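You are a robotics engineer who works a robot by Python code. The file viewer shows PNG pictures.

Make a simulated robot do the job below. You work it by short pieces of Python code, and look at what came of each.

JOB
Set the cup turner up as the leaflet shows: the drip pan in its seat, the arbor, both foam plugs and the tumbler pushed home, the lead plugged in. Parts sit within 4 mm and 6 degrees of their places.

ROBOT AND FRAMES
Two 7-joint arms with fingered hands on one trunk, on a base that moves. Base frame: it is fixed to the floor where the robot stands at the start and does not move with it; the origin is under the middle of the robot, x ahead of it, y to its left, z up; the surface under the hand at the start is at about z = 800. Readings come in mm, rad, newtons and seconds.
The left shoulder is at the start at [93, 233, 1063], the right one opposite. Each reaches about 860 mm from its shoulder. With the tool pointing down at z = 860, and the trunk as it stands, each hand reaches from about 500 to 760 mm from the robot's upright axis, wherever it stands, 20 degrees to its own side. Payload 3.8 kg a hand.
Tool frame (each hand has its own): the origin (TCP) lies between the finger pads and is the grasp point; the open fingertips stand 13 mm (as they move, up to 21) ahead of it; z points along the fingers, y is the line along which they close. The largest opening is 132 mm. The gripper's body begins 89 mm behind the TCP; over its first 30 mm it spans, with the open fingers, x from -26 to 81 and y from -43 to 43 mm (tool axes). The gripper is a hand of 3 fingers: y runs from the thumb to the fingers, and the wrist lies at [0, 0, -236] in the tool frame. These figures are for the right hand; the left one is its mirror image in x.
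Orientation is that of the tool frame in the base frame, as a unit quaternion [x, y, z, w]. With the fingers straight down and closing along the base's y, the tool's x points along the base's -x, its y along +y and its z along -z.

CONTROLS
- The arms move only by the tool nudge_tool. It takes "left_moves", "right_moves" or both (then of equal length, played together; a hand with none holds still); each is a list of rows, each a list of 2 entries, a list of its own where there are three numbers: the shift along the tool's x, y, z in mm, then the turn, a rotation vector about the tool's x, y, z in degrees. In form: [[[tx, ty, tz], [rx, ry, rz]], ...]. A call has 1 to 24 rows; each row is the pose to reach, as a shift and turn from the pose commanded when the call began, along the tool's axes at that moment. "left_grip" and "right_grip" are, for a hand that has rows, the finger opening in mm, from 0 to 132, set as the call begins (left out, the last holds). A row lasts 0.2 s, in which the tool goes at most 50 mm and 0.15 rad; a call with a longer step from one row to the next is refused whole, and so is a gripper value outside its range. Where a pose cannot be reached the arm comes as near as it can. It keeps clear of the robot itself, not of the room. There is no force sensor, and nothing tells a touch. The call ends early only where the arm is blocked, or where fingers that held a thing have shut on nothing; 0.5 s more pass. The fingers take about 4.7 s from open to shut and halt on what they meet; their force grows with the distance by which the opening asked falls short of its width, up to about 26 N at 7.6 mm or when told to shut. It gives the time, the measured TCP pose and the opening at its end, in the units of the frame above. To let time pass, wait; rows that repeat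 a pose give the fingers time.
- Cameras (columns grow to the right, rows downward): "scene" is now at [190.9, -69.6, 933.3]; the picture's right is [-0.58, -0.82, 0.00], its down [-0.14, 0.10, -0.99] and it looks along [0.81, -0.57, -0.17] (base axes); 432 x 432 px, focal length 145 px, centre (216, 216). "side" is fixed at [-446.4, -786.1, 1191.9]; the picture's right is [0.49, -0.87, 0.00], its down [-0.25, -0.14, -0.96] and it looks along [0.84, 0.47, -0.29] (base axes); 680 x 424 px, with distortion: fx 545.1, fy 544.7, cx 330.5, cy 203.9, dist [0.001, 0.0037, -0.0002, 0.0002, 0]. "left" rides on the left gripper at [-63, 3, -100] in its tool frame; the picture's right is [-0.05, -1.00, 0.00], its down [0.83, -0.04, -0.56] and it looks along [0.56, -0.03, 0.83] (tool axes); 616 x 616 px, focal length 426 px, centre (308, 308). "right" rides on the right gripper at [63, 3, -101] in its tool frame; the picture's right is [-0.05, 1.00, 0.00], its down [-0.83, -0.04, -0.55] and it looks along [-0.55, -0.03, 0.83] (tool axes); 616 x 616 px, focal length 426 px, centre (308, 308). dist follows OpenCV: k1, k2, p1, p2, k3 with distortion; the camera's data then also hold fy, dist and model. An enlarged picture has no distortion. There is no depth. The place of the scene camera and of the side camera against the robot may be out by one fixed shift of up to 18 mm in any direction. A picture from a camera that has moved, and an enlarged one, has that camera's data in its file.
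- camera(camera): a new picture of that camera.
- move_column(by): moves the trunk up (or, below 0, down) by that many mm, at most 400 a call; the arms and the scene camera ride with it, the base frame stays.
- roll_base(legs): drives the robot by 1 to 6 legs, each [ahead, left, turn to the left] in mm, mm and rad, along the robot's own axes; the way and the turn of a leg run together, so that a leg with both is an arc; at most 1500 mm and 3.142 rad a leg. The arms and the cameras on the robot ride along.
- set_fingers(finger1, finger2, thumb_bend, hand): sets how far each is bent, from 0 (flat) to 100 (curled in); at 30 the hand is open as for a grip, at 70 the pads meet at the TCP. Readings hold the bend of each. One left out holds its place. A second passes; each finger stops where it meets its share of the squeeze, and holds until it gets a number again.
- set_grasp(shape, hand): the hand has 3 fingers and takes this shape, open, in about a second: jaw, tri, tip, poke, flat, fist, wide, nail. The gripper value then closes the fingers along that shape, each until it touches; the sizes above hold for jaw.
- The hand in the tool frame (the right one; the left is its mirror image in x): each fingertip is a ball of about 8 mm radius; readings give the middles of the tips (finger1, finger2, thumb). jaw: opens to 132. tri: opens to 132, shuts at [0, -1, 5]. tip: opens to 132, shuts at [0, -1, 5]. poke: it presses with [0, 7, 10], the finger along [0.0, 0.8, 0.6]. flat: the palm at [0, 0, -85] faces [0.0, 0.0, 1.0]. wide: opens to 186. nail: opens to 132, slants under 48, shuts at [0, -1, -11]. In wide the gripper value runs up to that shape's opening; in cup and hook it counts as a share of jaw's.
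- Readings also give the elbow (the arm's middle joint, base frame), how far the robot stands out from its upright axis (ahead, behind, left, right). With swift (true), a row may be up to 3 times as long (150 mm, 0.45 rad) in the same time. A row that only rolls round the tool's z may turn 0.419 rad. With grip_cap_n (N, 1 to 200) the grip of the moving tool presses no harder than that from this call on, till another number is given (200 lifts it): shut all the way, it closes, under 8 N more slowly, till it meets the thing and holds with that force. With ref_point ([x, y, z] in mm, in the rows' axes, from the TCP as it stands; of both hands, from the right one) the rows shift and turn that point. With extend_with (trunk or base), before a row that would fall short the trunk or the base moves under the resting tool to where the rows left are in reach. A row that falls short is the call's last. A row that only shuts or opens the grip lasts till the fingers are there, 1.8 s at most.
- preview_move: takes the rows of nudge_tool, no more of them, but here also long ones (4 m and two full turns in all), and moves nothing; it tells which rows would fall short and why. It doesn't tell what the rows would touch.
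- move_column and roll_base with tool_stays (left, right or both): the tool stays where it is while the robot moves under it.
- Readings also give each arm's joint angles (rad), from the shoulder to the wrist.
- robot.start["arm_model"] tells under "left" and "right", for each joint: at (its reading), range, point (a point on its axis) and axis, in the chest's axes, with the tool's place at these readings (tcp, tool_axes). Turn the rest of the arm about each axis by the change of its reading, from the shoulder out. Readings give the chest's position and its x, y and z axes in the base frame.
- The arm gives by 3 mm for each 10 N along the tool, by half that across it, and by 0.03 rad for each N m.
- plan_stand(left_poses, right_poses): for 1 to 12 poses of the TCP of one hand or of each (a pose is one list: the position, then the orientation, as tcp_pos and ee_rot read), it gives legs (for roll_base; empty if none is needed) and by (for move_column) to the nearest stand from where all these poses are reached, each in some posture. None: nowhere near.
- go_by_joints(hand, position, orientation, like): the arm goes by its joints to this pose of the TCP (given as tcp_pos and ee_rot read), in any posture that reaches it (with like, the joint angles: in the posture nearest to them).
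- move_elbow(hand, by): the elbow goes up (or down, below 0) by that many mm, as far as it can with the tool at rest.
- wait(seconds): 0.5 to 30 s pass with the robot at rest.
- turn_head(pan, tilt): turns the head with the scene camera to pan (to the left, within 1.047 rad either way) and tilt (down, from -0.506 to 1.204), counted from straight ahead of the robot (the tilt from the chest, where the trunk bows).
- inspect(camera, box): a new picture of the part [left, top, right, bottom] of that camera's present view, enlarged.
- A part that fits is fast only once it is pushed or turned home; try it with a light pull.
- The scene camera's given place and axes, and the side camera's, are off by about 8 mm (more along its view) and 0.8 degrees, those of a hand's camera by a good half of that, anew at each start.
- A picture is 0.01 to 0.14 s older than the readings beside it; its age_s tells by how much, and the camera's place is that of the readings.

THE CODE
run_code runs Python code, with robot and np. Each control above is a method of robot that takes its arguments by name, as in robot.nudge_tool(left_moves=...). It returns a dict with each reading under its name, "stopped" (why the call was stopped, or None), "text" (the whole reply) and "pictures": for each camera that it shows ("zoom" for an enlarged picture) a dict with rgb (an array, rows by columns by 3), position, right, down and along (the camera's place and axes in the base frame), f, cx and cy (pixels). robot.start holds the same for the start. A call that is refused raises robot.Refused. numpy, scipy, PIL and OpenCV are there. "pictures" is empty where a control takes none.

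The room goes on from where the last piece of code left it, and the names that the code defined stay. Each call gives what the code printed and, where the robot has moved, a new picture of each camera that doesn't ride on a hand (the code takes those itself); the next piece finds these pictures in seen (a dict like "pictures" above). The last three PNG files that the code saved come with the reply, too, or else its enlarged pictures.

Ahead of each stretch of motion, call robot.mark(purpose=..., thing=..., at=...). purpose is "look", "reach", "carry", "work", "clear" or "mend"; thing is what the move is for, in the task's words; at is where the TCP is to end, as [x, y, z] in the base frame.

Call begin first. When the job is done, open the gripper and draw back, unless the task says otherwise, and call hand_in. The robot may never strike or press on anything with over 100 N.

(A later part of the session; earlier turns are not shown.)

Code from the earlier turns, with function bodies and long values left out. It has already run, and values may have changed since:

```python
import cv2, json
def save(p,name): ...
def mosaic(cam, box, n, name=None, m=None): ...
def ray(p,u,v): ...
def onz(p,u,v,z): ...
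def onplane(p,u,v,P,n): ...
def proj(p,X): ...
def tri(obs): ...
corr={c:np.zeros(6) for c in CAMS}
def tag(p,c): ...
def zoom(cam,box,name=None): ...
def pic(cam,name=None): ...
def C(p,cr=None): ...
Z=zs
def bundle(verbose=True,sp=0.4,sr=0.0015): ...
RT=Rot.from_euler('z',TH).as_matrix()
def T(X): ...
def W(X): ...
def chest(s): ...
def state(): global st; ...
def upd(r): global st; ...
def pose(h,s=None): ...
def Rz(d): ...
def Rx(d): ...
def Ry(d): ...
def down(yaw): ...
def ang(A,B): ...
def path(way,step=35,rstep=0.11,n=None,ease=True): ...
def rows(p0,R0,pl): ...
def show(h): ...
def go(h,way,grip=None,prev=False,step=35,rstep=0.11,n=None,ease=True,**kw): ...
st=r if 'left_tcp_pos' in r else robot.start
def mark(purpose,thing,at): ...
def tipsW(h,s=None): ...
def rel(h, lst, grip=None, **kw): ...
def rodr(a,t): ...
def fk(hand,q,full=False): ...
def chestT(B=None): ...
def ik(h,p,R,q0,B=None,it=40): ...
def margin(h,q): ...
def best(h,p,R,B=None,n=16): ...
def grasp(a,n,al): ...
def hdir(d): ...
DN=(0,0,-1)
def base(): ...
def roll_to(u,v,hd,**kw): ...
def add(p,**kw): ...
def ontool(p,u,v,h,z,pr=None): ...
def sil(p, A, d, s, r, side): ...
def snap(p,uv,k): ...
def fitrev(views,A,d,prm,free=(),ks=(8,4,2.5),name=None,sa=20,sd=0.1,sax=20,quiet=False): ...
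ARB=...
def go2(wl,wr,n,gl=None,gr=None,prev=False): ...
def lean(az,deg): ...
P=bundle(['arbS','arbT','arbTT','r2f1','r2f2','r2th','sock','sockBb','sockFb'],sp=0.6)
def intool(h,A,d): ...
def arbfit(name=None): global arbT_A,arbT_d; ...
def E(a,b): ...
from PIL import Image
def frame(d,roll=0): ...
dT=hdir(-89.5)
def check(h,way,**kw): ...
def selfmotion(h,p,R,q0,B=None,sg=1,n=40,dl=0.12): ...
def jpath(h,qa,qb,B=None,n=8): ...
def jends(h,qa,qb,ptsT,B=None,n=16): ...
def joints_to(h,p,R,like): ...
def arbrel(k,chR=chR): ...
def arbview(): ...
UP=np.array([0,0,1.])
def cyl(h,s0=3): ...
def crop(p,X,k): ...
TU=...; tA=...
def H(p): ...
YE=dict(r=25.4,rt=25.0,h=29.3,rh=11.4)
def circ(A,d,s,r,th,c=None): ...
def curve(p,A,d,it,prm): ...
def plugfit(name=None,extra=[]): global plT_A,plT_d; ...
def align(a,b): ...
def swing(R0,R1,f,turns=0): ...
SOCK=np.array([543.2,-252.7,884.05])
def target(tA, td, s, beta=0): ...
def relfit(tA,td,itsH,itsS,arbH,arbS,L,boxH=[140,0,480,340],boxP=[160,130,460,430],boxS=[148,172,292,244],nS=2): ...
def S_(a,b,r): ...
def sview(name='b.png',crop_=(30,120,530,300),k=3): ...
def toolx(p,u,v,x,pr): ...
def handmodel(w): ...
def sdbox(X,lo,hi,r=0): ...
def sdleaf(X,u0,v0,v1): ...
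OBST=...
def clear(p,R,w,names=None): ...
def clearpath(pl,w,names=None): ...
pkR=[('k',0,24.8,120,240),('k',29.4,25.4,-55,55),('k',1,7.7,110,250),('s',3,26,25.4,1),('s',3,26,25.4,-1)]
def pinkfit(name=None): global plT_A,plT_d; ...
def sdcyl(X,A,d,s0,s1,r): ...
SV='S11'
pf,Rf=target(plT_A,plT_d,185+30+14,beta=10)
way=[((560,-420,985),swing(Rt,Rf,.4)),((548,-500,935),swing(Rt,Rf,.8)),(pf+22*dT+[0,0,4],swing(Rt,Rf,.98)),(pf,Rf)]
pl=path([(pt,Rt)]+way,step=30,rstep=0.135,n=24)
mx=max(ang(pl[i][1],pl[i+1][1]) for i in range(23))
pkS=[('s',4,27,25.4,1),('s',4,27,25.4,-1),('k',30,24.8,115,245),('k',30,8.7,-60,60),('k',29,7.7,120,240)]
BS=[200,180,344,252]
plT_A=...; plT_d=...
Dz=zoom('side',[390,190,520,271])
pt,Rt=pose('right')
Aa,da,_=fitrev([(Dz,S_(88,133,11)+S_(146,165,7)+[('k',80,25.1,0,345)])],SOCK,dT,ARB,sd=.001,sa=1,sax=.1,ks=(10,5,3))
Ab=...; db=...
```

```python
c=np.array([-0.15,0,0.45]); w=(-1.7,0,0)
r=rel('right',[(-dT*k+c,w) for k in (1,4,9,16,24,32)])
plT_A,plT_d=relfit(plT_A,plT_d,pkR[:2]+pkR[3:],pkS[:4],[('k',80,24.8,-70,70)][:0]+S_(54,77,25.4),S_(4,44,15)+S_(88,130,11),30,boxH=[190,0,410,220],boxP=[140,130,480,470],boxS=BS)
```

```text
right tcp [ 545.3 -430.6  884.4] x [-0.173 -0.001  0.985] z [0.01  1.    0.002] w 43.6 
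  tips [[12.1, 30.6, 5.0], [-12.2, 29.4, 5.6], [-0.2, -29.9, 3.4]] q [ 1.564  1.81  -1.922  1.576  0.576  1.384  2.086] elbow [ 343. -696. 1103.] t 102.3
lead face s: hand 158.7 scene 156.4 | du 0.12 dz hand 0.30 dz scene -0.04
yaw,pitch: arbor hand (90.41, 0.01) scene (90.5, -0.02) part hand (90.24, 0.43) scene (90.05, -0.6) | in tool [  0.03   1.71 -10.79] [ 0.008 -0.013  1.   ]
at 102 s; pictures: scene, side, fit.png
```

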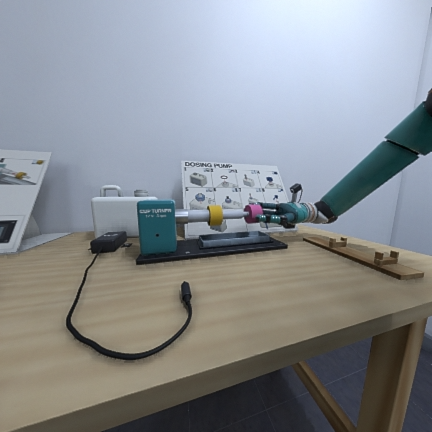

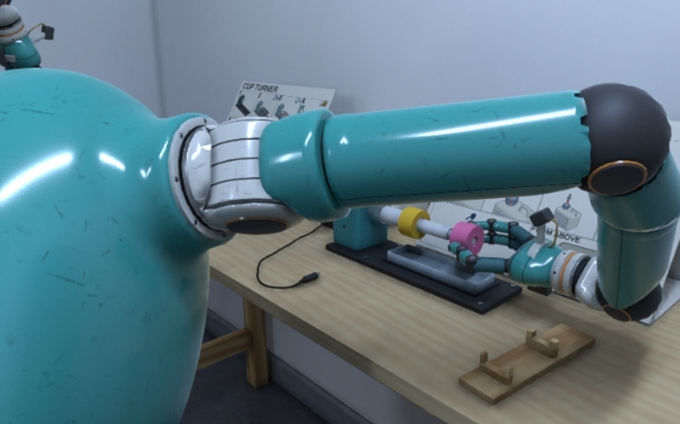

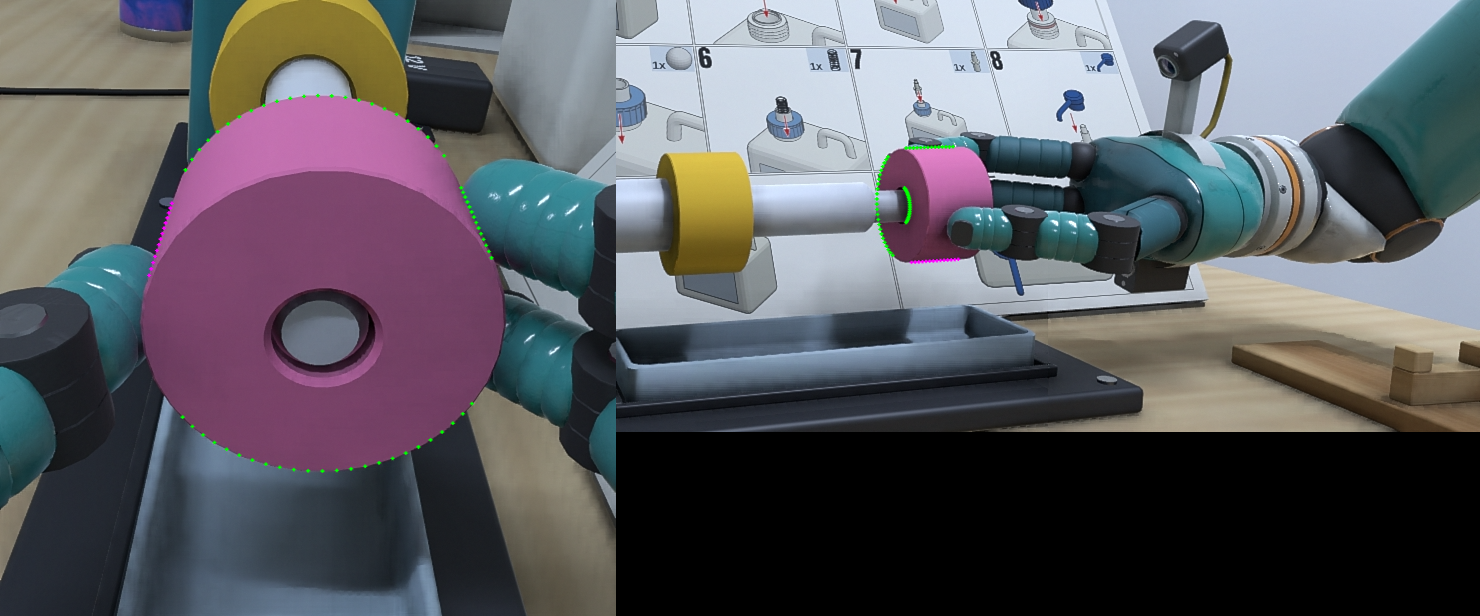

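```python
r=rel('right',[-dT*k for k in (4,10,15,18.5,20.8)])
Sa=mosaic('scene',BS,2,m=1); Sa['vid']=SV; Ra=zoom('right',[220,220,420,420])
def pinks(S):
    Ay,_,_=fitrev([(S,S_(4,27,25.4)+[('k',30,24.8,115,245),('k',0.6,25.4,-70,70)])],SOCK+80*dT,-dT,YE,sd=1e-4,sa=.05,ks=(6,3),quiet=True)
    Ap,_,_=fitrev([(S,S_(4,27,25.4)+[('k',30,24.8,115,245),('k',29.4,25.4,-70,70)])],SOCK+170*dT,-dT,YE,sd=1e-4,sa=.05,ks=(8,4,3),quiet=True)
    print('lead faces at s: yellow %.2f pink %.2f'%((Ay-SOCK)@dT-30,(Ap-SOCK)@dT-30)); return (Ap-Ay)@dT
g=pinks(Sa)
if abs(g-90)<1.2:
    r=rel('right',[dT*k for k in (3.5,6.5)])
Sb=mosaic('scene',BS,2,m=1); Sb['vid']=SV; Rb=zoom('right',[220,220,420,420]); pinks(Sb)
Image.fromarray(np.vstack([Sa['rgb'][135:285,0:400],Sb['rgb'][135:285,0:400]])).resize((1200,900),Image.BICUBIC).save('c.png')
Image.fromarray(np.hstack([Ra['rgb'],Rb['rgb']])).save('a.png')
```

```text
right tcp [ 544.  -411.8  884.1] x [-0.171 -0.     0.985] z [0.012 1.    0.002] w 43.6 
  tips [[12.1, 30.6, 5.0], [-12.2, 29.4, 5.6], [-0.2, -29.9, 3.4]] q [ 1.571  1.805 -1.904  1.625  0.583  1.325  2.077] elbow [ 342. -695. 1102.] t 103.8
lead faces at s: yellow 50.40 pink 139.78
right tcp [ 542.9 -414.2  884.8] x [-0.172 -0.001  0.985] z [0.009 1.    0.003] w 43.7 
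  tips [[11.7, 29.4, 6.4], [-12.0, 30.3, 6.0], [-0.2, -29.9, 3.4]] q [ 1.566  1.805 -1.902  1.618  0.581  1.335  2.079] elbow [ 342. -695. 1102.] t 104.5
lead faces at s: yellow 50.38 pink 139.96
at 105 s; pictures: scene, side, c.png, a.png
```

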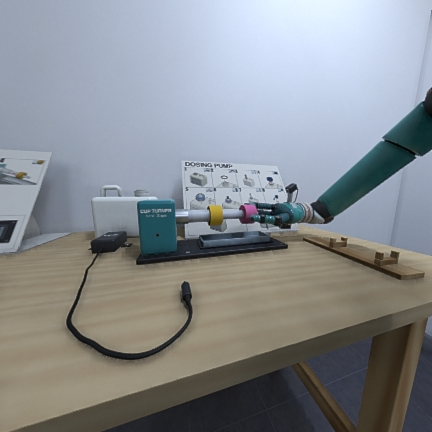

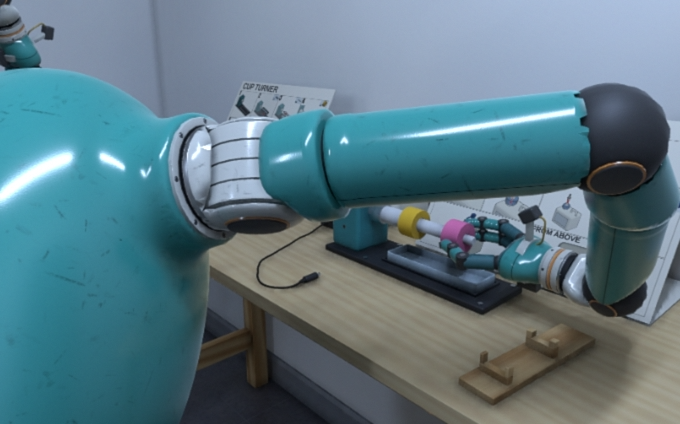

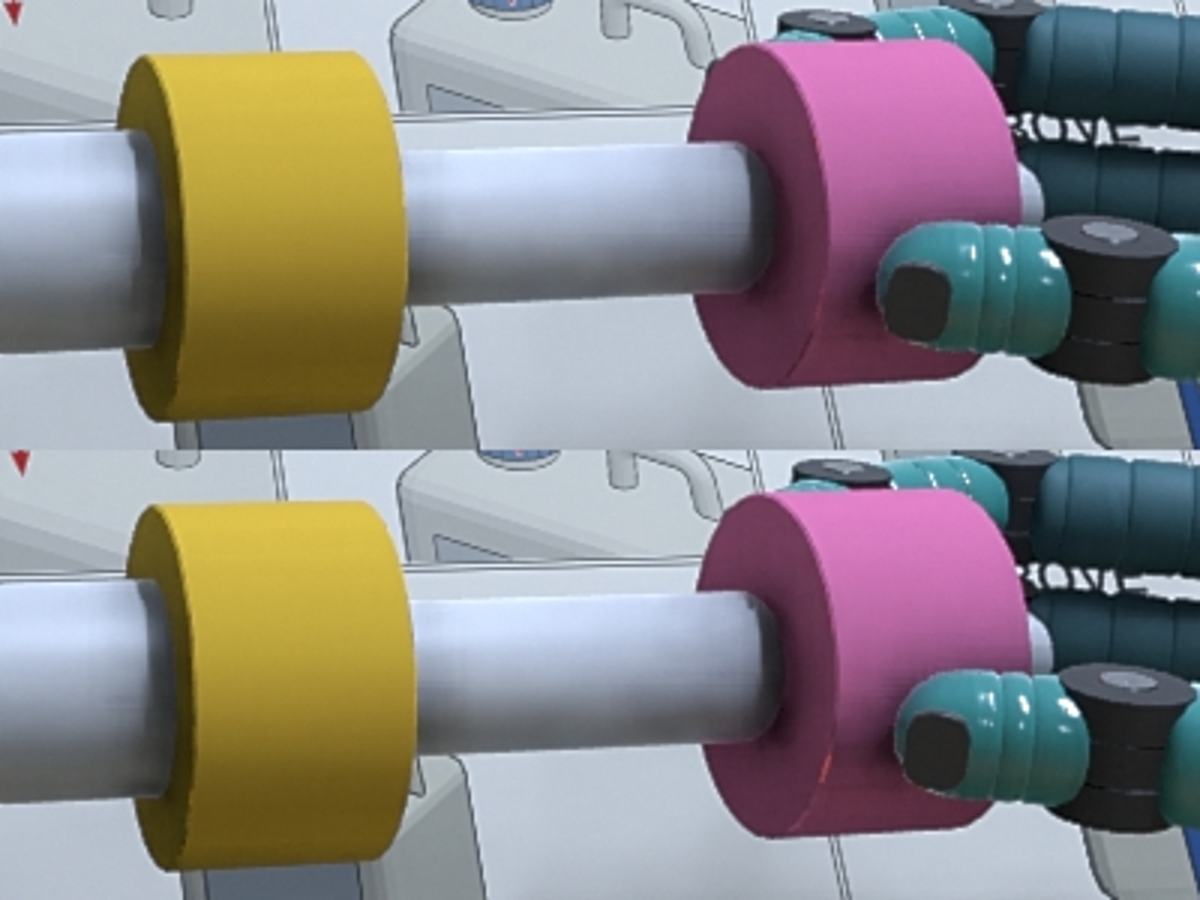

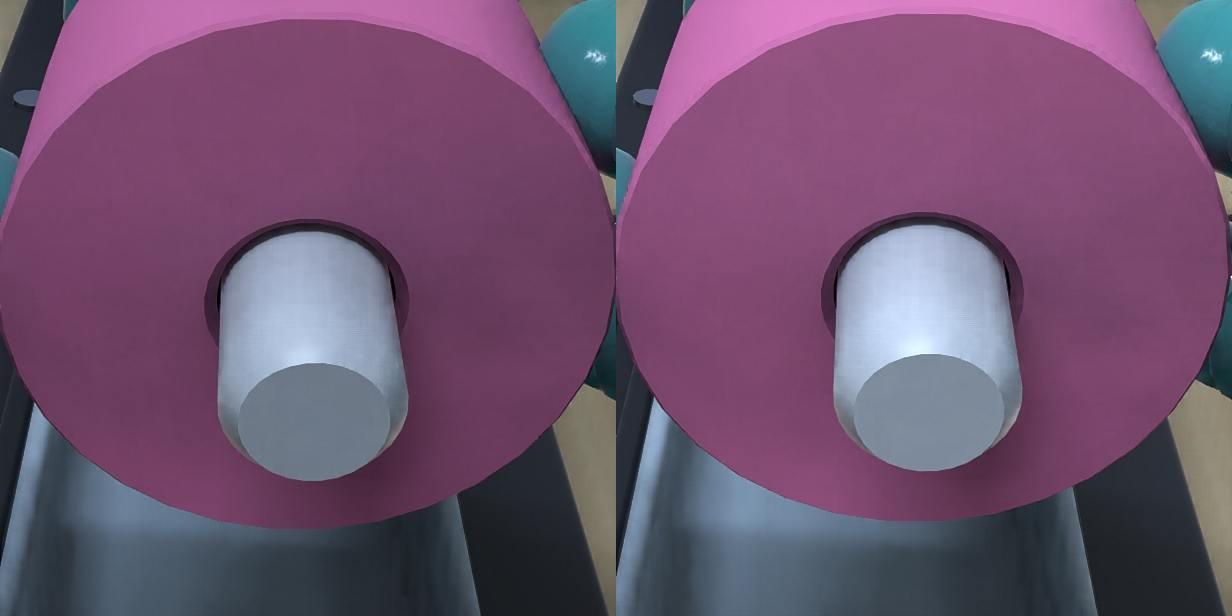

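```python
OBST['arbor']=lambda X:np.minimum(np.minimum(sdcyl(X,SOCK,dT,-30,185,12),sdcyl(X,SOCK,dT,50,80,25.5)),sdcyl(X,SOCK,dT,140,170,25.5))
OBST['tumbler']=lambda X:sdcyl(X,np.array([445.8,73.7,799]),UP,0,157,29.2)
pt,Rt=pose('right'); Rtu=grasp(DN,hdir(-125),0); p1=pt-2.5*dT
way=[(p1+[0,-12,55],swing(Rt,Rtu,.06)),((510,-250,1000),swing(Rt,Rtu,.55)),((452,30,1000),swing(Rt,Rtu,.96)),((445.8,73.7,985),Rtu)]
pl=[(p1,Rt)]*2+path([(p1,Rt)]+way,n=22)
mx=max(ang(pl[i][1],pl[i+1][1]) for i in range(23)); ms=max(np.linalg.norm(pl[i][0]-pl[i+1][0]) for i in range(23)); print(mx,ms,swing(Rt,Rtu,.5)[:,0])
cl=clearpath(pl[3:],70); print(cl)
t=robot.preview_move(right_moves=rows(pt,Rt,pl[1:]+[(np.array([445.8,73.7,895]),Rtu)]))['text']; print(t)
if t.startswith('every row') and mx<.15 and ms<50 and min(cl.values())>5:
    mark('reach','tumbler',(445.8,73.7,895))
    r=upd(robot.nudge_tool(right_moves=rows(pt,Rt,pl),right_grip=72)); show('right')
    R15=pic('right','a.png')
    tuR=S_(12,145,29.2)+[('k',0,26.8,120,240),('k',156.7,29.2,-50,50)]
    A1,d1,_=fitrev([(H(R15),tuR)],tA,DN,TU,sd=1e-4,ks=(14,7,3))
```

```text
0.13796547154857172 38.64803532752085 [-0.976  0.159  0.151]
{'jug': 183.6, 'handle': 231.1, 'neck': 210.2, 'cupleaf': 216.4, 'doseleaf': 89.6, 'wall': 224.4, 'motor': 46.5, 'plate': 105.9, 'pan': 89.8, 'table': 113.4, 'cradle': 109.9, 'posts': 114.5, 'arbor': 26.2, 'tumbler': 18.9}
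every row is in reach
right fingertips at the last pose, as now bent (base frame): [[416.0, -68.0, 887.0], [436.0, -54.0, 887.0], [460.0, -110.0, 889.0]]
right tcp [444.   71.9 982.6] x [-0.572 -0.82   0.002] z [ 0.005 -0.006 -1.   ] w 72.9 
  tips [[11.5, 44.0, 5.3], [-12.1, 44.7, 5.5], [-0.2, -45.3, 3.5]] q [ 2.471  0.218 -1.436  0.754 -1.215  1.705  2.039] elbow [ 376. -211. 1171.] t 110.0
A [445.71  73.03 956.85] d [ 0.  0. -1.] yaw 26.49 pitch -90.00 {}
 res [(14, 1.4), (14, 0.6), (24, 0.5), (24, 0.5)]
at 110 s; pictures: scene, side, a.png
```

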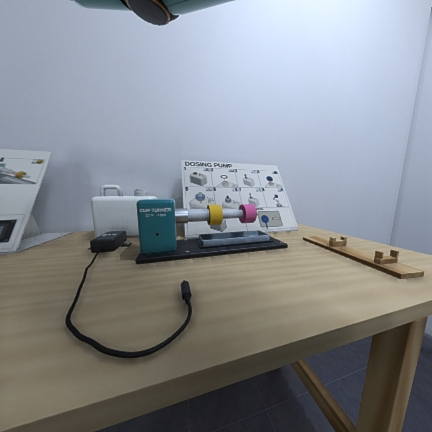

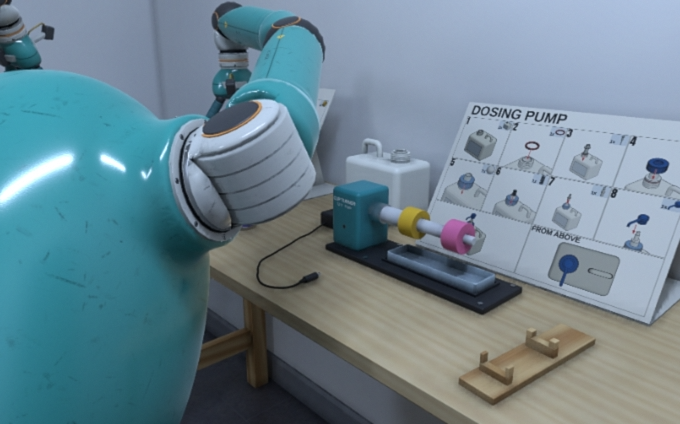

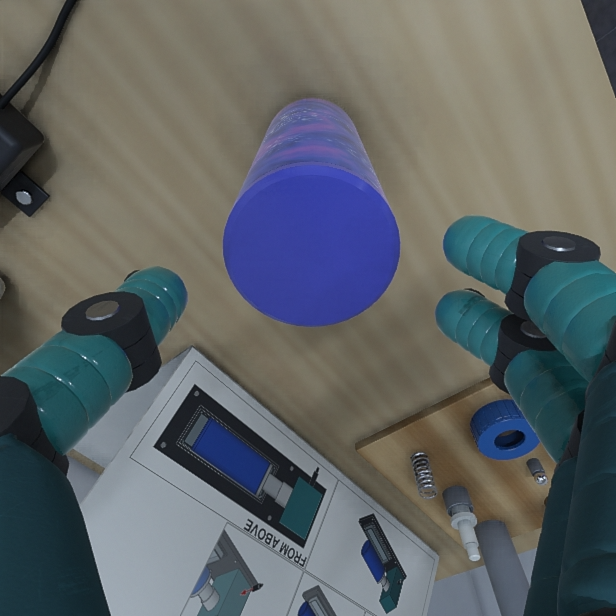

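```python
Z['s12']=mosaic('scene',BS,2,m=1); Z['s12']['vid']=SV; pinks(Z['s12'])
Z['s12_lead']=zoom('scene',[150,258,222,330]); Z['s12_lead']['vid']=SV
tg=np.array([A1[0],A1[1],896.0])-0.7*Rtu[:,1]
r=go('right',[(tg+[0,0,60],Rtu),(tg,Rtu)],step=22)
R16=pic('right','a.png')
tuR=S_(14,40,29.2)+S_(85,148,29.2)+[('k',156.7,29.2,-50,50),('k',0,26.8,-60,60)]
A1,d1,_=fitrev([(H(R16),tuR)],A1,DN,TU,sd=1e-4,ks=(14,7,3),name='b.png'); tuT_A,tuT_d=intool('right',A1,d1); print(tuT_A+65*tuT_d,tuT_d)
```

```text
lead faces at s: yellow 50.28 pink 139.72
right tcp [447.3  73.8 896.2] x [-0.572 -0.82   0.003] z [-0.004 -0.001 -1.   ] w 72.9 
  tips [[11.5, 44.0, 5.3], [-12.1, 44.7, 5.5], [-0.2, -45.3, 3.5]] q [ 2.337  0.237 -1.487  0.899 -1.272  1.557  2.105] elbow [ 400. -220. 1126.] t 111.5
A [446.23  73.72 956.08] d [ 0. -0. -1.] yaw -15.67 pitch -90.00 {}
 res [(14, 0.2), (12, 0.0), (14, 0.3), (14, 0.2), (7, 2.3), (22, 0.2)]
[0.675 0.839 5.126] [-0.003 -0.003  1.   ]
at 111 s; pictures: scene, side, a.png, b.png
```

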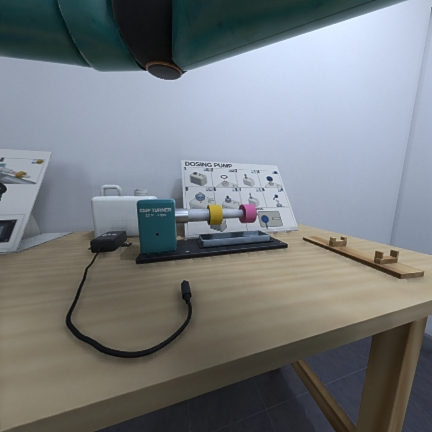

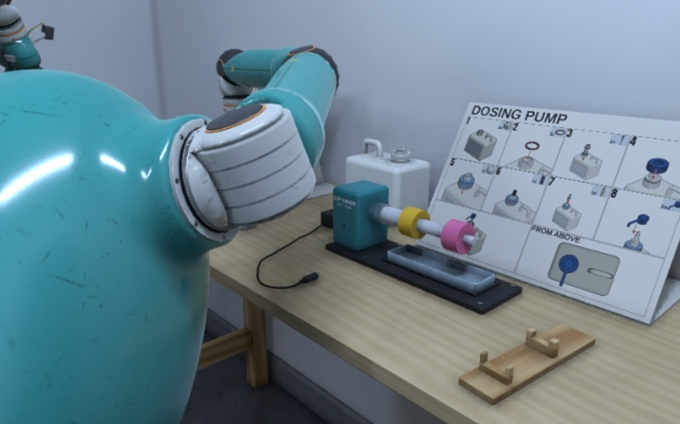

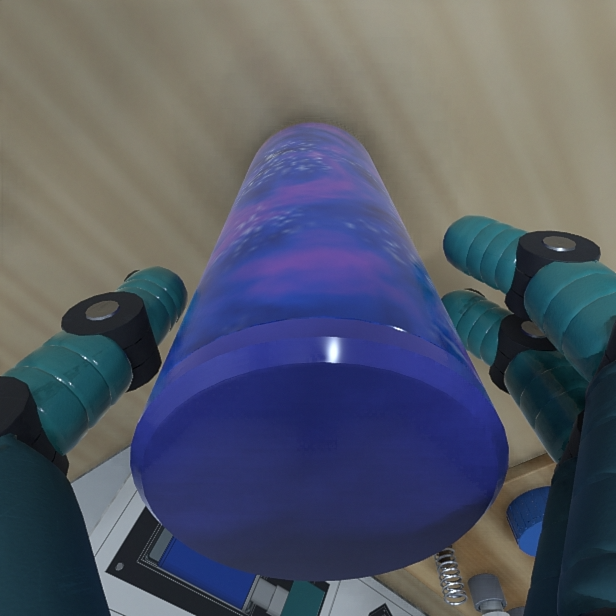

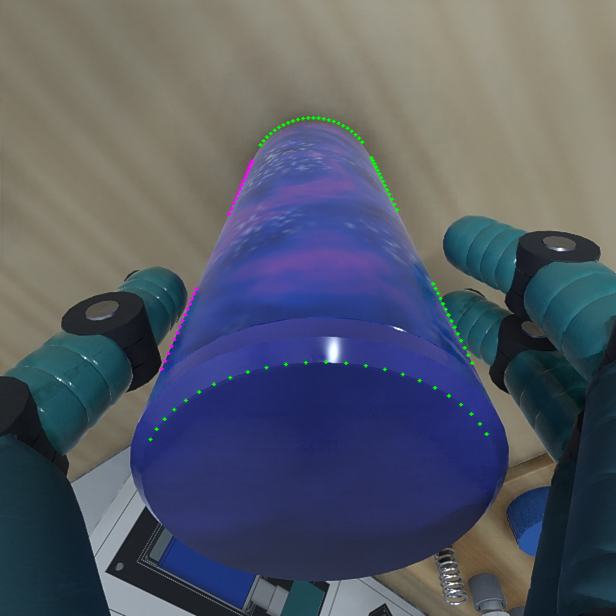

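```python
pt,Rt=pose('right')
r=rel('right',[0.6*Rt[:,0]]*6,grip=48.3)
tuR=S_(14,40,29.2)+S_(85,140,29.2)+[('k',0,26.8,-70,70),('k',0,26.8,130,230)]
def tumfit(name=None):
    global tuT_A,tuT_d
    p=pic('right'); pt,Rt=pose('right')
    A,d,_=fitrev([(H(p),tuR)],pt+Rt@tuT_A,Rt@tuT_d,TU,ks=(12,6,3),name=name)
    tuT_A,tuT_d=intool('right',A,d); print('in tool',tuT_A+65*tuT_d,tuT_d); return p
p=tumfit()
if 49.5<st['right_gripper_width']<56:
    mark('carry','tumbler',(544,-385,884))
    r=rel('right',[(0,0,3),(0,0,10),(0,0,20),(0,0,30)])
    p=tumfit('b.png')
```

```text
right tcp [445.7  72.8 895.7] x [-0.572 -0.82   0.003] z [-0.004 -0.001 -1.   ] w 50.7 
  tips [[11.0, 34.3, 5.0], [-12.2, 34.2, 4.6], [-0.3, -33.6, 4.0]] q [ 2.337  0.243 -1.485  0.908 -1.272  1.555  2.108] elbow [ 401. -222. 1128.] t 113.2
A [443.45  73.07 956.23] d [ 0.011  0.004 -1.   ] yaw 21.49 pitch -89.30 {}
 res [(13, 0.2), (14, 0.1), (14, 0.2), (14, 0.0), (22, 0.2), (21, 0.2)]
in tool [0.355 1.552 4.47 ] [-0.013 -0.01   1.   ]
right tcp [445.5  73.  927.3] x [-0.572 -0.82   0.003] z [-0.004 -0.001 -1.   ] w 51.2 
  tips [[11.0, 34.3, 5.0], [-12.2, 34.2, 4.6], [-0.3, -33.6, 4.0]] q [ 2.381  0.241 -1.464  0.866 -1.25   1.607  2.087] elbow [ 394. -222. 1143.] t 114.5
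A [443.07  73.28 987.71] d [ 0.013  0.005 -1.   ] yaw 19.90 pitch -89.18 {}
 res [(13, 0.4), (14, 0.1), (14, 0.1), (14, 0.4), (22, 0.3), (24, 0.2)]
in tool [0.398 1.582 4.588] [-0.015 -0.011  1.   ]
at 114 s; pictures: scene, side, b.png
```

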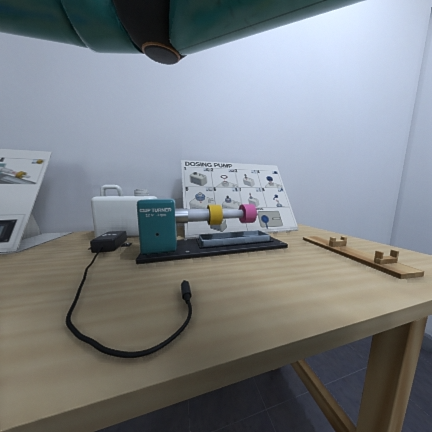

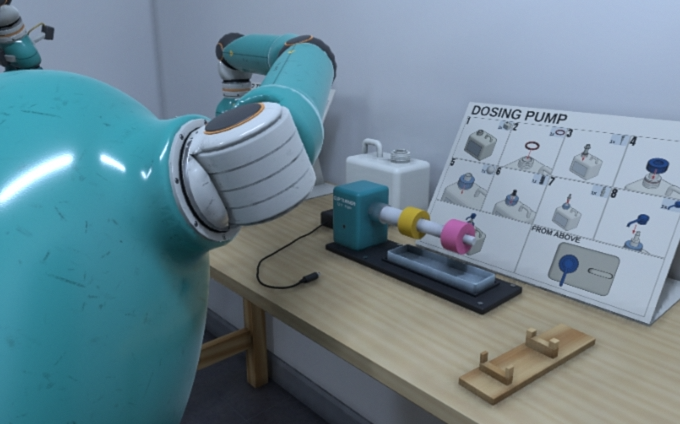

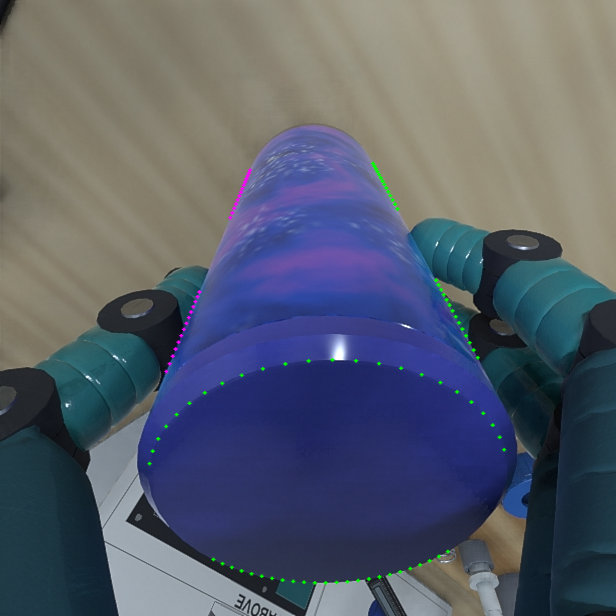

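```python
OBST.pop('tumbler')
pt,Rt=pose('right'); pf,Rf=target(tuT_A,tuT_d,157+197,beta=4)
way=[((432,-130,985),swing(Rt,Rf,.3)),((465,-390,975),swing(Rt,Rf,.7)),((535,-562,908),swing(Rt,Rf,.97)),(pf,Rf)]
def tumclear(pl):
    out={}
    for p,R in pl:
        X=p+(tuT_A+np.outer(np.linspace(20,150,8),tuT_d))@R.T
        for k,f in OBST.items(): out[k]=min(out.get(k,1e3),round(float(f(X).min()-30),1))
    return out
pl=path([(pt,Rt)]+way,n=24); mx=max(ang(pl[i][1],pl[i+1][1]) for i in range(23)); ms=max(np.linalg.norm(pl[i][0]-pl[i+1][0]) for i in range(23)); print(mx,ms)
cl=clearpath(pl,52); c2=tumclear(pl[:-3]); print(cl,c2); print([np.round(p+R@(tuT_A+157*tuT_d)) for p,R in pl[-6:]])
if min(cl.values())>8 and min(c2.values())>8 and mx<.15 and ms<50 and check('right',way+[target(tuT_A,tuT_d,190,beta=4)]):
    r=go('right',way,n=24)
    p=tumfit('a.png')
    Z['s13']=mosaic('scene',[200,180,344,252],2,'b.png',m=1); Z['s13']['vid']=SV
    Dz=zoom('side',[420,200,590,306],'c.png')
```

```text
0.12881595161959003 40.052409625177674
{'jug': 192.9, 'handle': 233.6, 'neck': 238.4, 'cupleaf': 206.6, 'doseleaf': 52.7, 'wall': 228.0, 'motor': 69.6, 'plate': 67.7, 'pan': 80.4, 'table': 38.8, 'cradle': 34.0, 'posts': 47.6, 'arbor': 62.5} {'jug': 215.2, 'handle': 262.4, 'neck': 253.5, 'cupleaf': 166.4, 'doseleaf': 127.8, 'wall': 287.6, 'motor': 30.6, 'plate': 78.6, 'pan': 60.6, 'table': 15.2, 'cradle': 98.1, 'posts': 91.9, 'arbor': 6.9}
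[array([ 489., -394.,  931.]), array([ 502., -426.,  926.]), array([ 516., -451.,  919.]), array([ 531., -465.,  908.]), array([ 541., -459.,  895.]), array([ 545., -450.,  884.])]
at 114 s; pictures: none, as the robot has not moved
```

```python
way=[((432,-130,985),swing(Rt,Rf,.3)),((460,-410,978),swing(Rt,Rf,.7)),((533,-578,902),swing(Rt,Rf,.98)),(pf,Rf)]
pl=path([(pt,Rt)]+way,n=24); mx=max(ang(pl[i][1],pl[i+1][1]) for i in range(23)); ms=max(np.linalg.norm(pl[i][0]-pl[i+1][0]) for i in range(23)); print(mx,ms)
cl=clearpath(pl,52); c2=tumclear(pl[:-3]); print(min(cl.values()),c2); print([np.round(p+R@(tuT_A+157*tuT_d)) for p,R in pl[-6:]])
if min(cl.values())>8 and min(c2.values())>8 and mx<.15 and ms<50 and check('right',way+[target(tuT_A,tuT_d,190,beta=4)]):
    r=go('right',way,n=24)
    p=tumfit('a.png')
    Z['s13']=mosaic('scene',[200,180,344,252],2,'b.png',m=1); Z['s13']['vid']=SV
    Dz=zoom('side',[420,200,590,306],'c.png')
```

```text
0.13118174807552652 39.32438123045115
34.0 {'jug': 215.2, 'handle': 262.2, 'neck': 253.3, 'cupleaf': 166.3, 'doseleaf': 123.9, 'wall': 287.6, 'motor': 35.9, 'plate': 70.9, 'pan': 54.2, 'table': 15.2, 'cradle': 85.6, 'posts': 81.2, 'arbor': 16.4}
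[array([ 487., -421.,  928.]), array([ 501., -450.,  920.]), array([ 516., -471.,  911.]), array([ 531., -481.,  901.]), array([ 541., -466.,  890.]), array([ 545., -450.,  884.])]
34 rows: every row is in reach
right tcp [ 545.4 -545.7  879.1] x [-0.07  -0.021  0.997] z [0.004 1.    0.022] w 50.7 
  tips [[11.0, 34.3, 5.0], [-12.2, 34.2, 4.6], [-0.3, -33.6, 4.0]] q [ 1.642  1.717 -2.307  1.166  0.7    1.843  2.155] elbow [ 356. -686. 1090.] t 119.7
A [ 547.2  -606.19  879.  ] d [-0.004  1.     0.008] yaw 90.25 pitch 0.46 {}
 res [(12, 0.1), (14, 0.1), (14, 0.1), (14, 0.1), (24, 0.2), (24, 0.2)]
in tool [0.213 1.535 4.569] [-0.013 -0.009  1.   ]
at 120 s; pictures: scene, side, a.png, b.png, c.png
```

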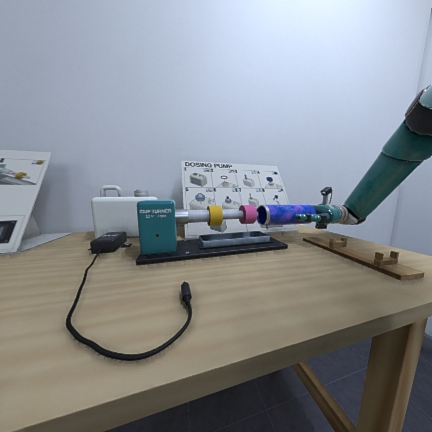

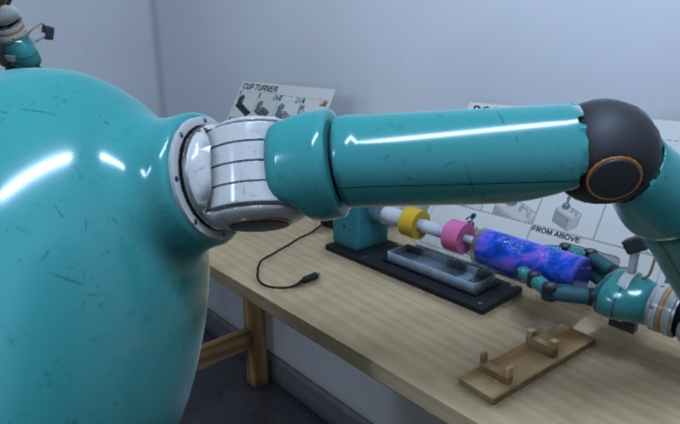

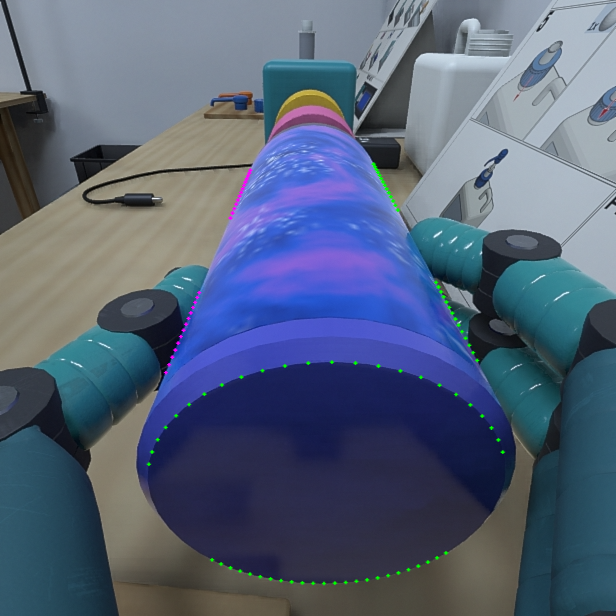

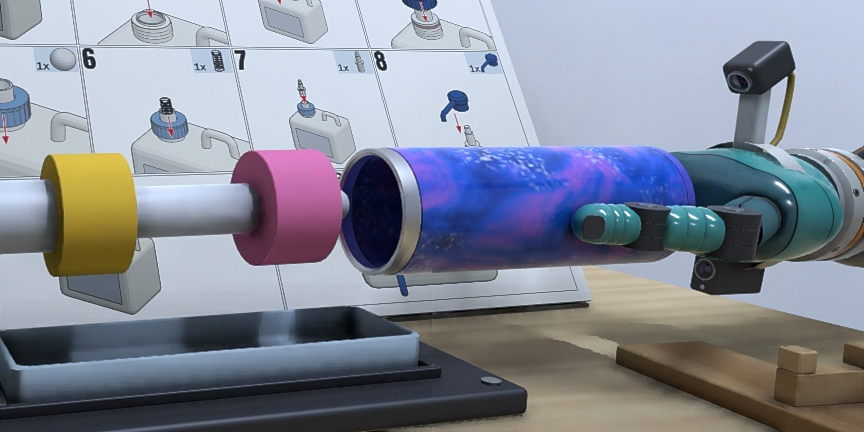

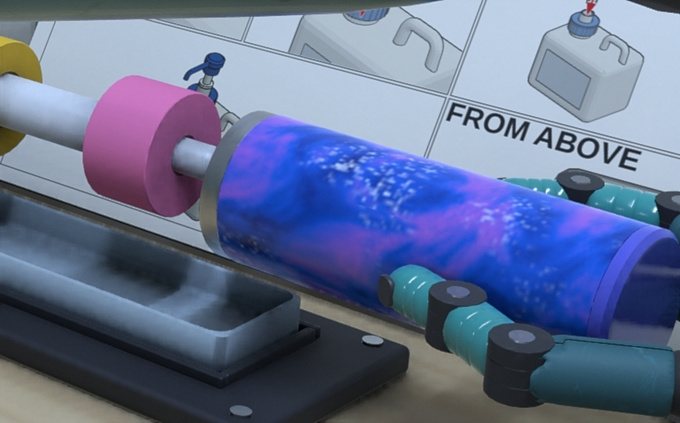

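```python
corr['none']=np.zeros(6)
def anchor(p,its,sd=.002,sa=3,sax=1,ks=(10,5,3)):
    A,d,_=fitrev([(p,its)],SOCK,dT,ARB,sd=sd,sa=sa,sax=sax,ks=ks,quiet=True)
    q=C(p); R=align(d,dT); M=RT@R@RT.T
    q.update(position=W(SOCK+R@(T(q['position'])-A)),right=M@q['right'],down=M@q['down'],along=M@q['along'],cam='none'); q.pop('vid',None)
    return q,(A+150*d-SOCK-150*dT).round(2)
TU.update(ri=26.1,h=157.,ro=29.2)
ancS=S_(54,77,25.4)+S_(144,167,25.4)+S_(88,125,11)+[('k',50,24.8,115,245),('k',79.4,25.4,-70,70),('k',140,24.8,115,245)]
ancH=[('k',140.6,25.4,-45,45),('k',50.6,25.4,-50,50)]
ancD=S_(54,77,25.4)+S_(144,167,25.4)+S_(90,125,11)+[('k',50.6,25.4,-70,70),('k',140.6,25.4,-70,70)]
tuS=S_(15,55,29.2)[1:]+S_(60,143,29.2)+[('k','h','ri',0,345),('k',2.4,29.2,-75,-25)]
tuD=S_(90,143,29.2)+[('s',15,80,29.2,1),('s',15,80,29.2,-1)][:1]+[('k','h','ro',-60,60)]
def tumrel(ancS=ancS,ancH=ancH,ancD=ancD,tuS=tuS,tuD=tuD,free=(),bS=[196,180,340,252],bD=[385,190,605,327]):
    pt,Rt=pose('right')
    S=mosaic('scene',bS,2,m=1); S['vid']=SV; Rz_=H(zoom('right',[240,40,390,190])); Rw=H(pic('right')); D=zoom('side',bD)
    S,e1=anchor(S,ancS,sd=.0005,sa=.3); Ra,e2=anchor(Rz_,ancH,sd=.001,sax=.2,ks=(24,12,5,3)); D,e3=anchor(D,ancD,sd=.0005,sa=.7)
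    Rw={**Rw,**{k:Ra[k] for k in('position','right','down','along','cam')}}
    print('anchors',e1,e2,e3)
    A,d,pr=fitrev([(Ra,S_(120,145,29.2)+[('k',148.3,29.2,-55,55)]),(S,tuS),(D,tuD),(Rw,tuR)],pt+Rt@tuT_A-e2,Rt@tuT_d,TU,free=free,ks=(10,5,3,2),name='fit.png')
    im=Image.open('fit.png'); im.crop((0,0,616+864+680,616)).save('fit.png')
    m=A+pr['h']*d-SOCK; s=m@dT; print('mouth s %.1f  offset'%s,(m-s*dT).round(2),' base offset',((A-SOCK)-((A-SOCK)@dT)*dT).round(2))
    return A,d,pr
A,d,pr=tumrel(free=['h','ri','ro'])
```

```text
anchors [ 0.83 -0.56 -0.39] [ 1.84  0.02 -0.4 ] [ 0.26  0.62 -0.36]
A [ 545.74 -606.16  879.07] d [-0.006  1.     0.009] yaw 90.35 pitch 0.49 {'h': 154.91, 'ri': 25.76, 'ro': 29.43}
 res [(14, 0.5), (14, 1.4), (24, 0.2), (14, 0.6), (12, 1.2), (14, 0.2), (21, 0.3), (21, 1.2), (12, 1.2), (14, 1.1), (13, 0.5), (21, 0.3), (13, 0.3), (14, 0.3), (14, 0.3), (14, 0.2), (23, 0.2), (24, 0.2)]
mouth s 198.6  offset [-0.14 -0.   -3.66]  base offset [-0.55 -0.   -4.98]
at 120 s; pictures: none, as the robot has not moved
```

View /workdir/runs/start0/fit.png

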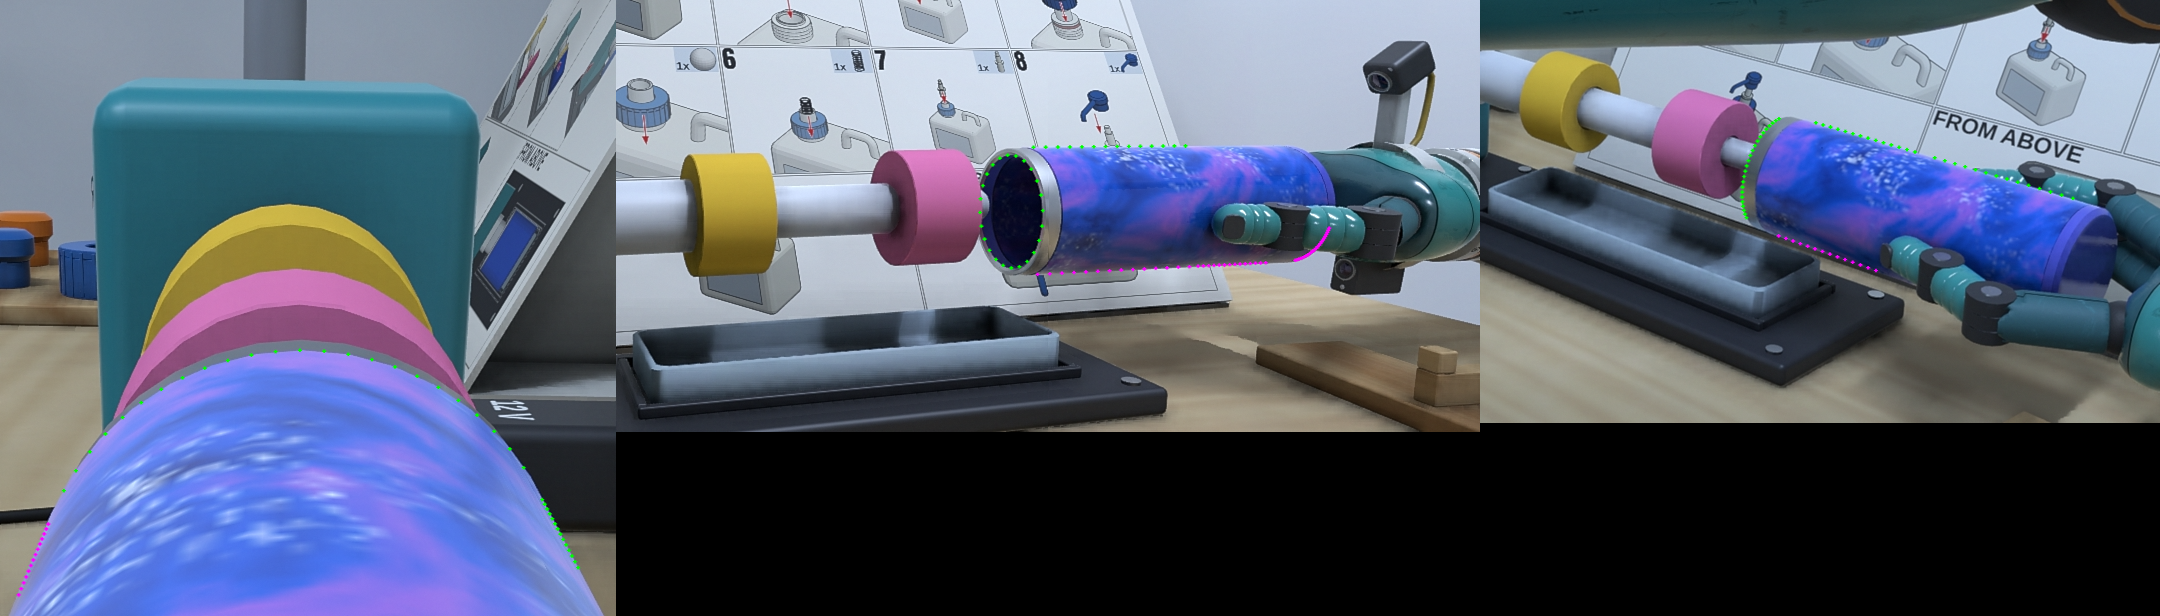

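```python
TU.update(h=155.0,ri=25.9,ro=29.4)
mark('work','tumbler',(544,-385,884))
c=np.array([0.4,0,4.5]); w=(-0.5,0,0.15)
r=rel('right',[(-dT*7+c*.7,w),(-dT*18+c,w),(-dT*24.5+c,w)])
tuS=S_(15,55,29.2)[1:]+S_(60,143,29.2)+[('k','h','ri',-80,80),('k',2.4,29.2,-75,-25)]
A,d,pr=tumrel(tuS=tuS)
im=Image.open('fit.png'); im.crop((0,0,1480,616)).save('fit2.png')
```

```text
right tcp [ 544.6 -522.8  884.8] x [-0.066 -0.013  0.998] z [0.002 1.    0.013] w 50.7 
  tips [[11.0, 34.3, 5.0], [-12.2, 34.2, 4.6], [-0.3, -33.6, 4.0]] q [ 1.637  1.777 -2.183  1.286  0.625  1.717  2.189] elbow [ 347. -693. 1097.] t 120.8
anchors [ 0.94 -0.56 -0.39] [ 1.05 -0.01  0.82] [ 0.18  0.56 -0.32]
A [ 545.53 -583.18  884.38] d [-0.006  1.    -0.002] yaw 90.36 pitch -0.10 {}
 res [(14, 0.4), (14, 1.5), (24, 0.3), (14, 1.3), (10, 1.4), (14, 0.9), (6, 1.1), (12, 0.2), (8, 1.8), (14, 0.8), (10, 1.1), (3, 1.2), (13, 0.2), (14, 0.2), (14, 0.3), (14, 0.2), (23, 0.2), (24, 0.1)]
mouth s 175.5  offset [-0.16 -0.    0.06]  base offset [-0.55 -0.    0.33]
at 121 s; pictures: scene, side, fit2.png
```

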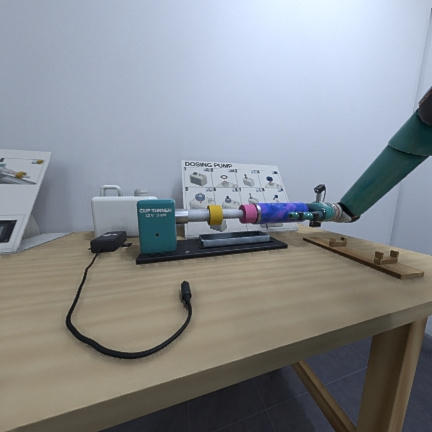

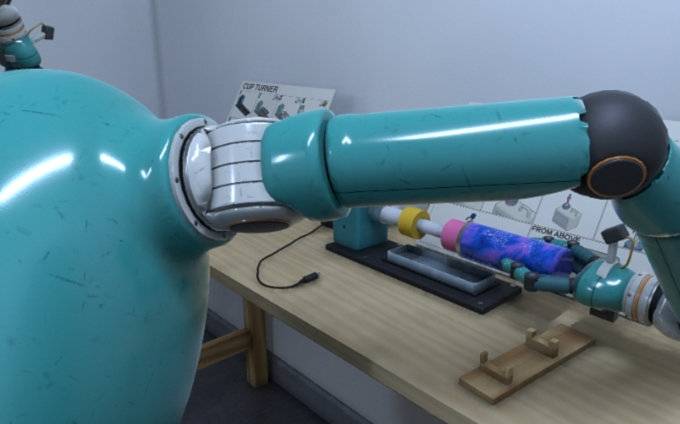

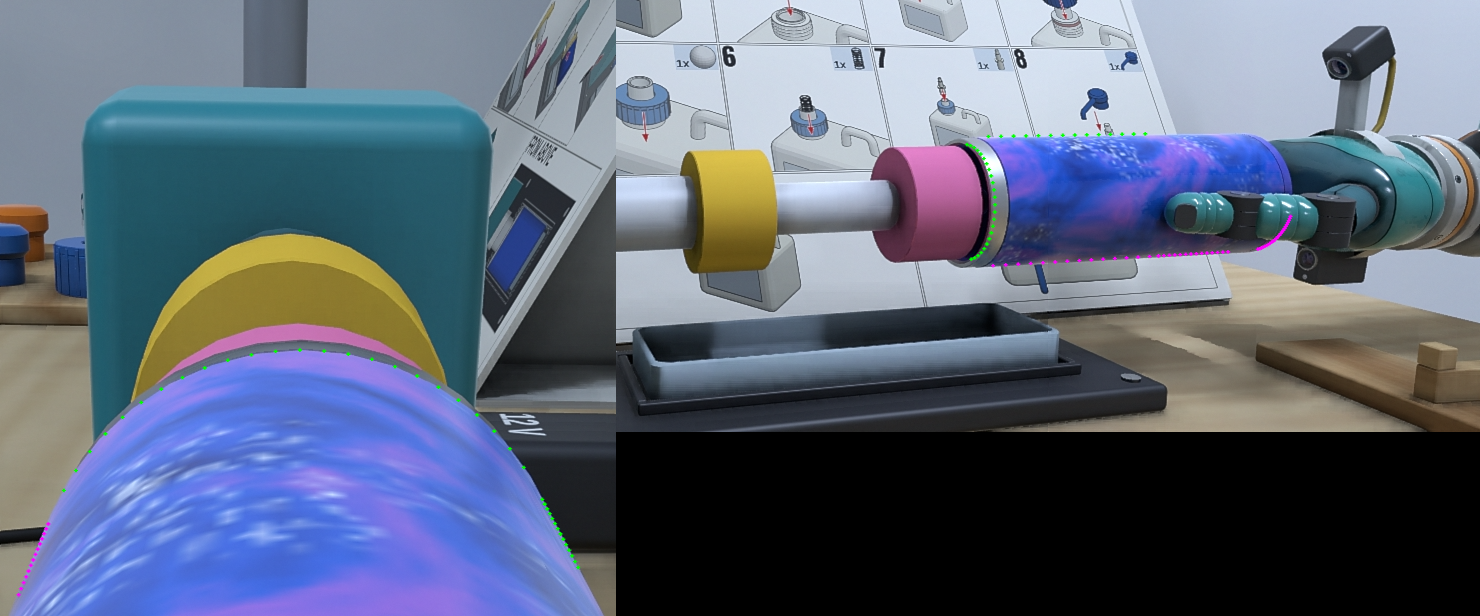

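```python
c=np.array([0.2,0,0.1])
r=rel('right',[-dT*k+c for k in (2,4.5,7,10)])
def tview(bD=[385,190,555,296]):
    S=mosaic('scene',[176,180,320,252],2,m=1); S['vid']=SV; Rz_=zoom('right',[240,40,390,190]); D=zoom('side',bD)
    top=cv2.resize(S['rgb'][110:300,20:800],(1296,316),interpolation=cv2.INTER_CUBIC)
    Image.fromarray(np.vstack([top,np.hstack([Rz_['rgb'][150:573],D['rgb'][:423]])])).save('v.png'); return S,Rz_,D
p=tumfit(); _=tview()
```

```text
right tcp [ 544.4 -510.8  883.3] x [-0.065 -0.011  0.998] z [0.003 1.    0.012] w 50.7 
  tips [[11.0, 34.3, 5.0], [-12.2, 34.2, 4.6], [-0.3, -33.6, 4.0]] q [ 1.648  1.78  -2.173  1.316  0.62   1.684  2.189] elbow [ 347. -691. 1099.] t 122.0
A [ 546.33 -571.3   883.7 ] d [-0.006  1.    -0.   ] yaw 90.37 pitch -0.02 {}
 res [(12, 0.2), (14, 0.0), (14, 0.1), (14, 0.4), (23, 0.2), (24, 0.1)]
in tool [0.226 1.533 4.557] [-0.011 -0.01   1.   ]
at 122 s; pictures: scene, side, v.png
```

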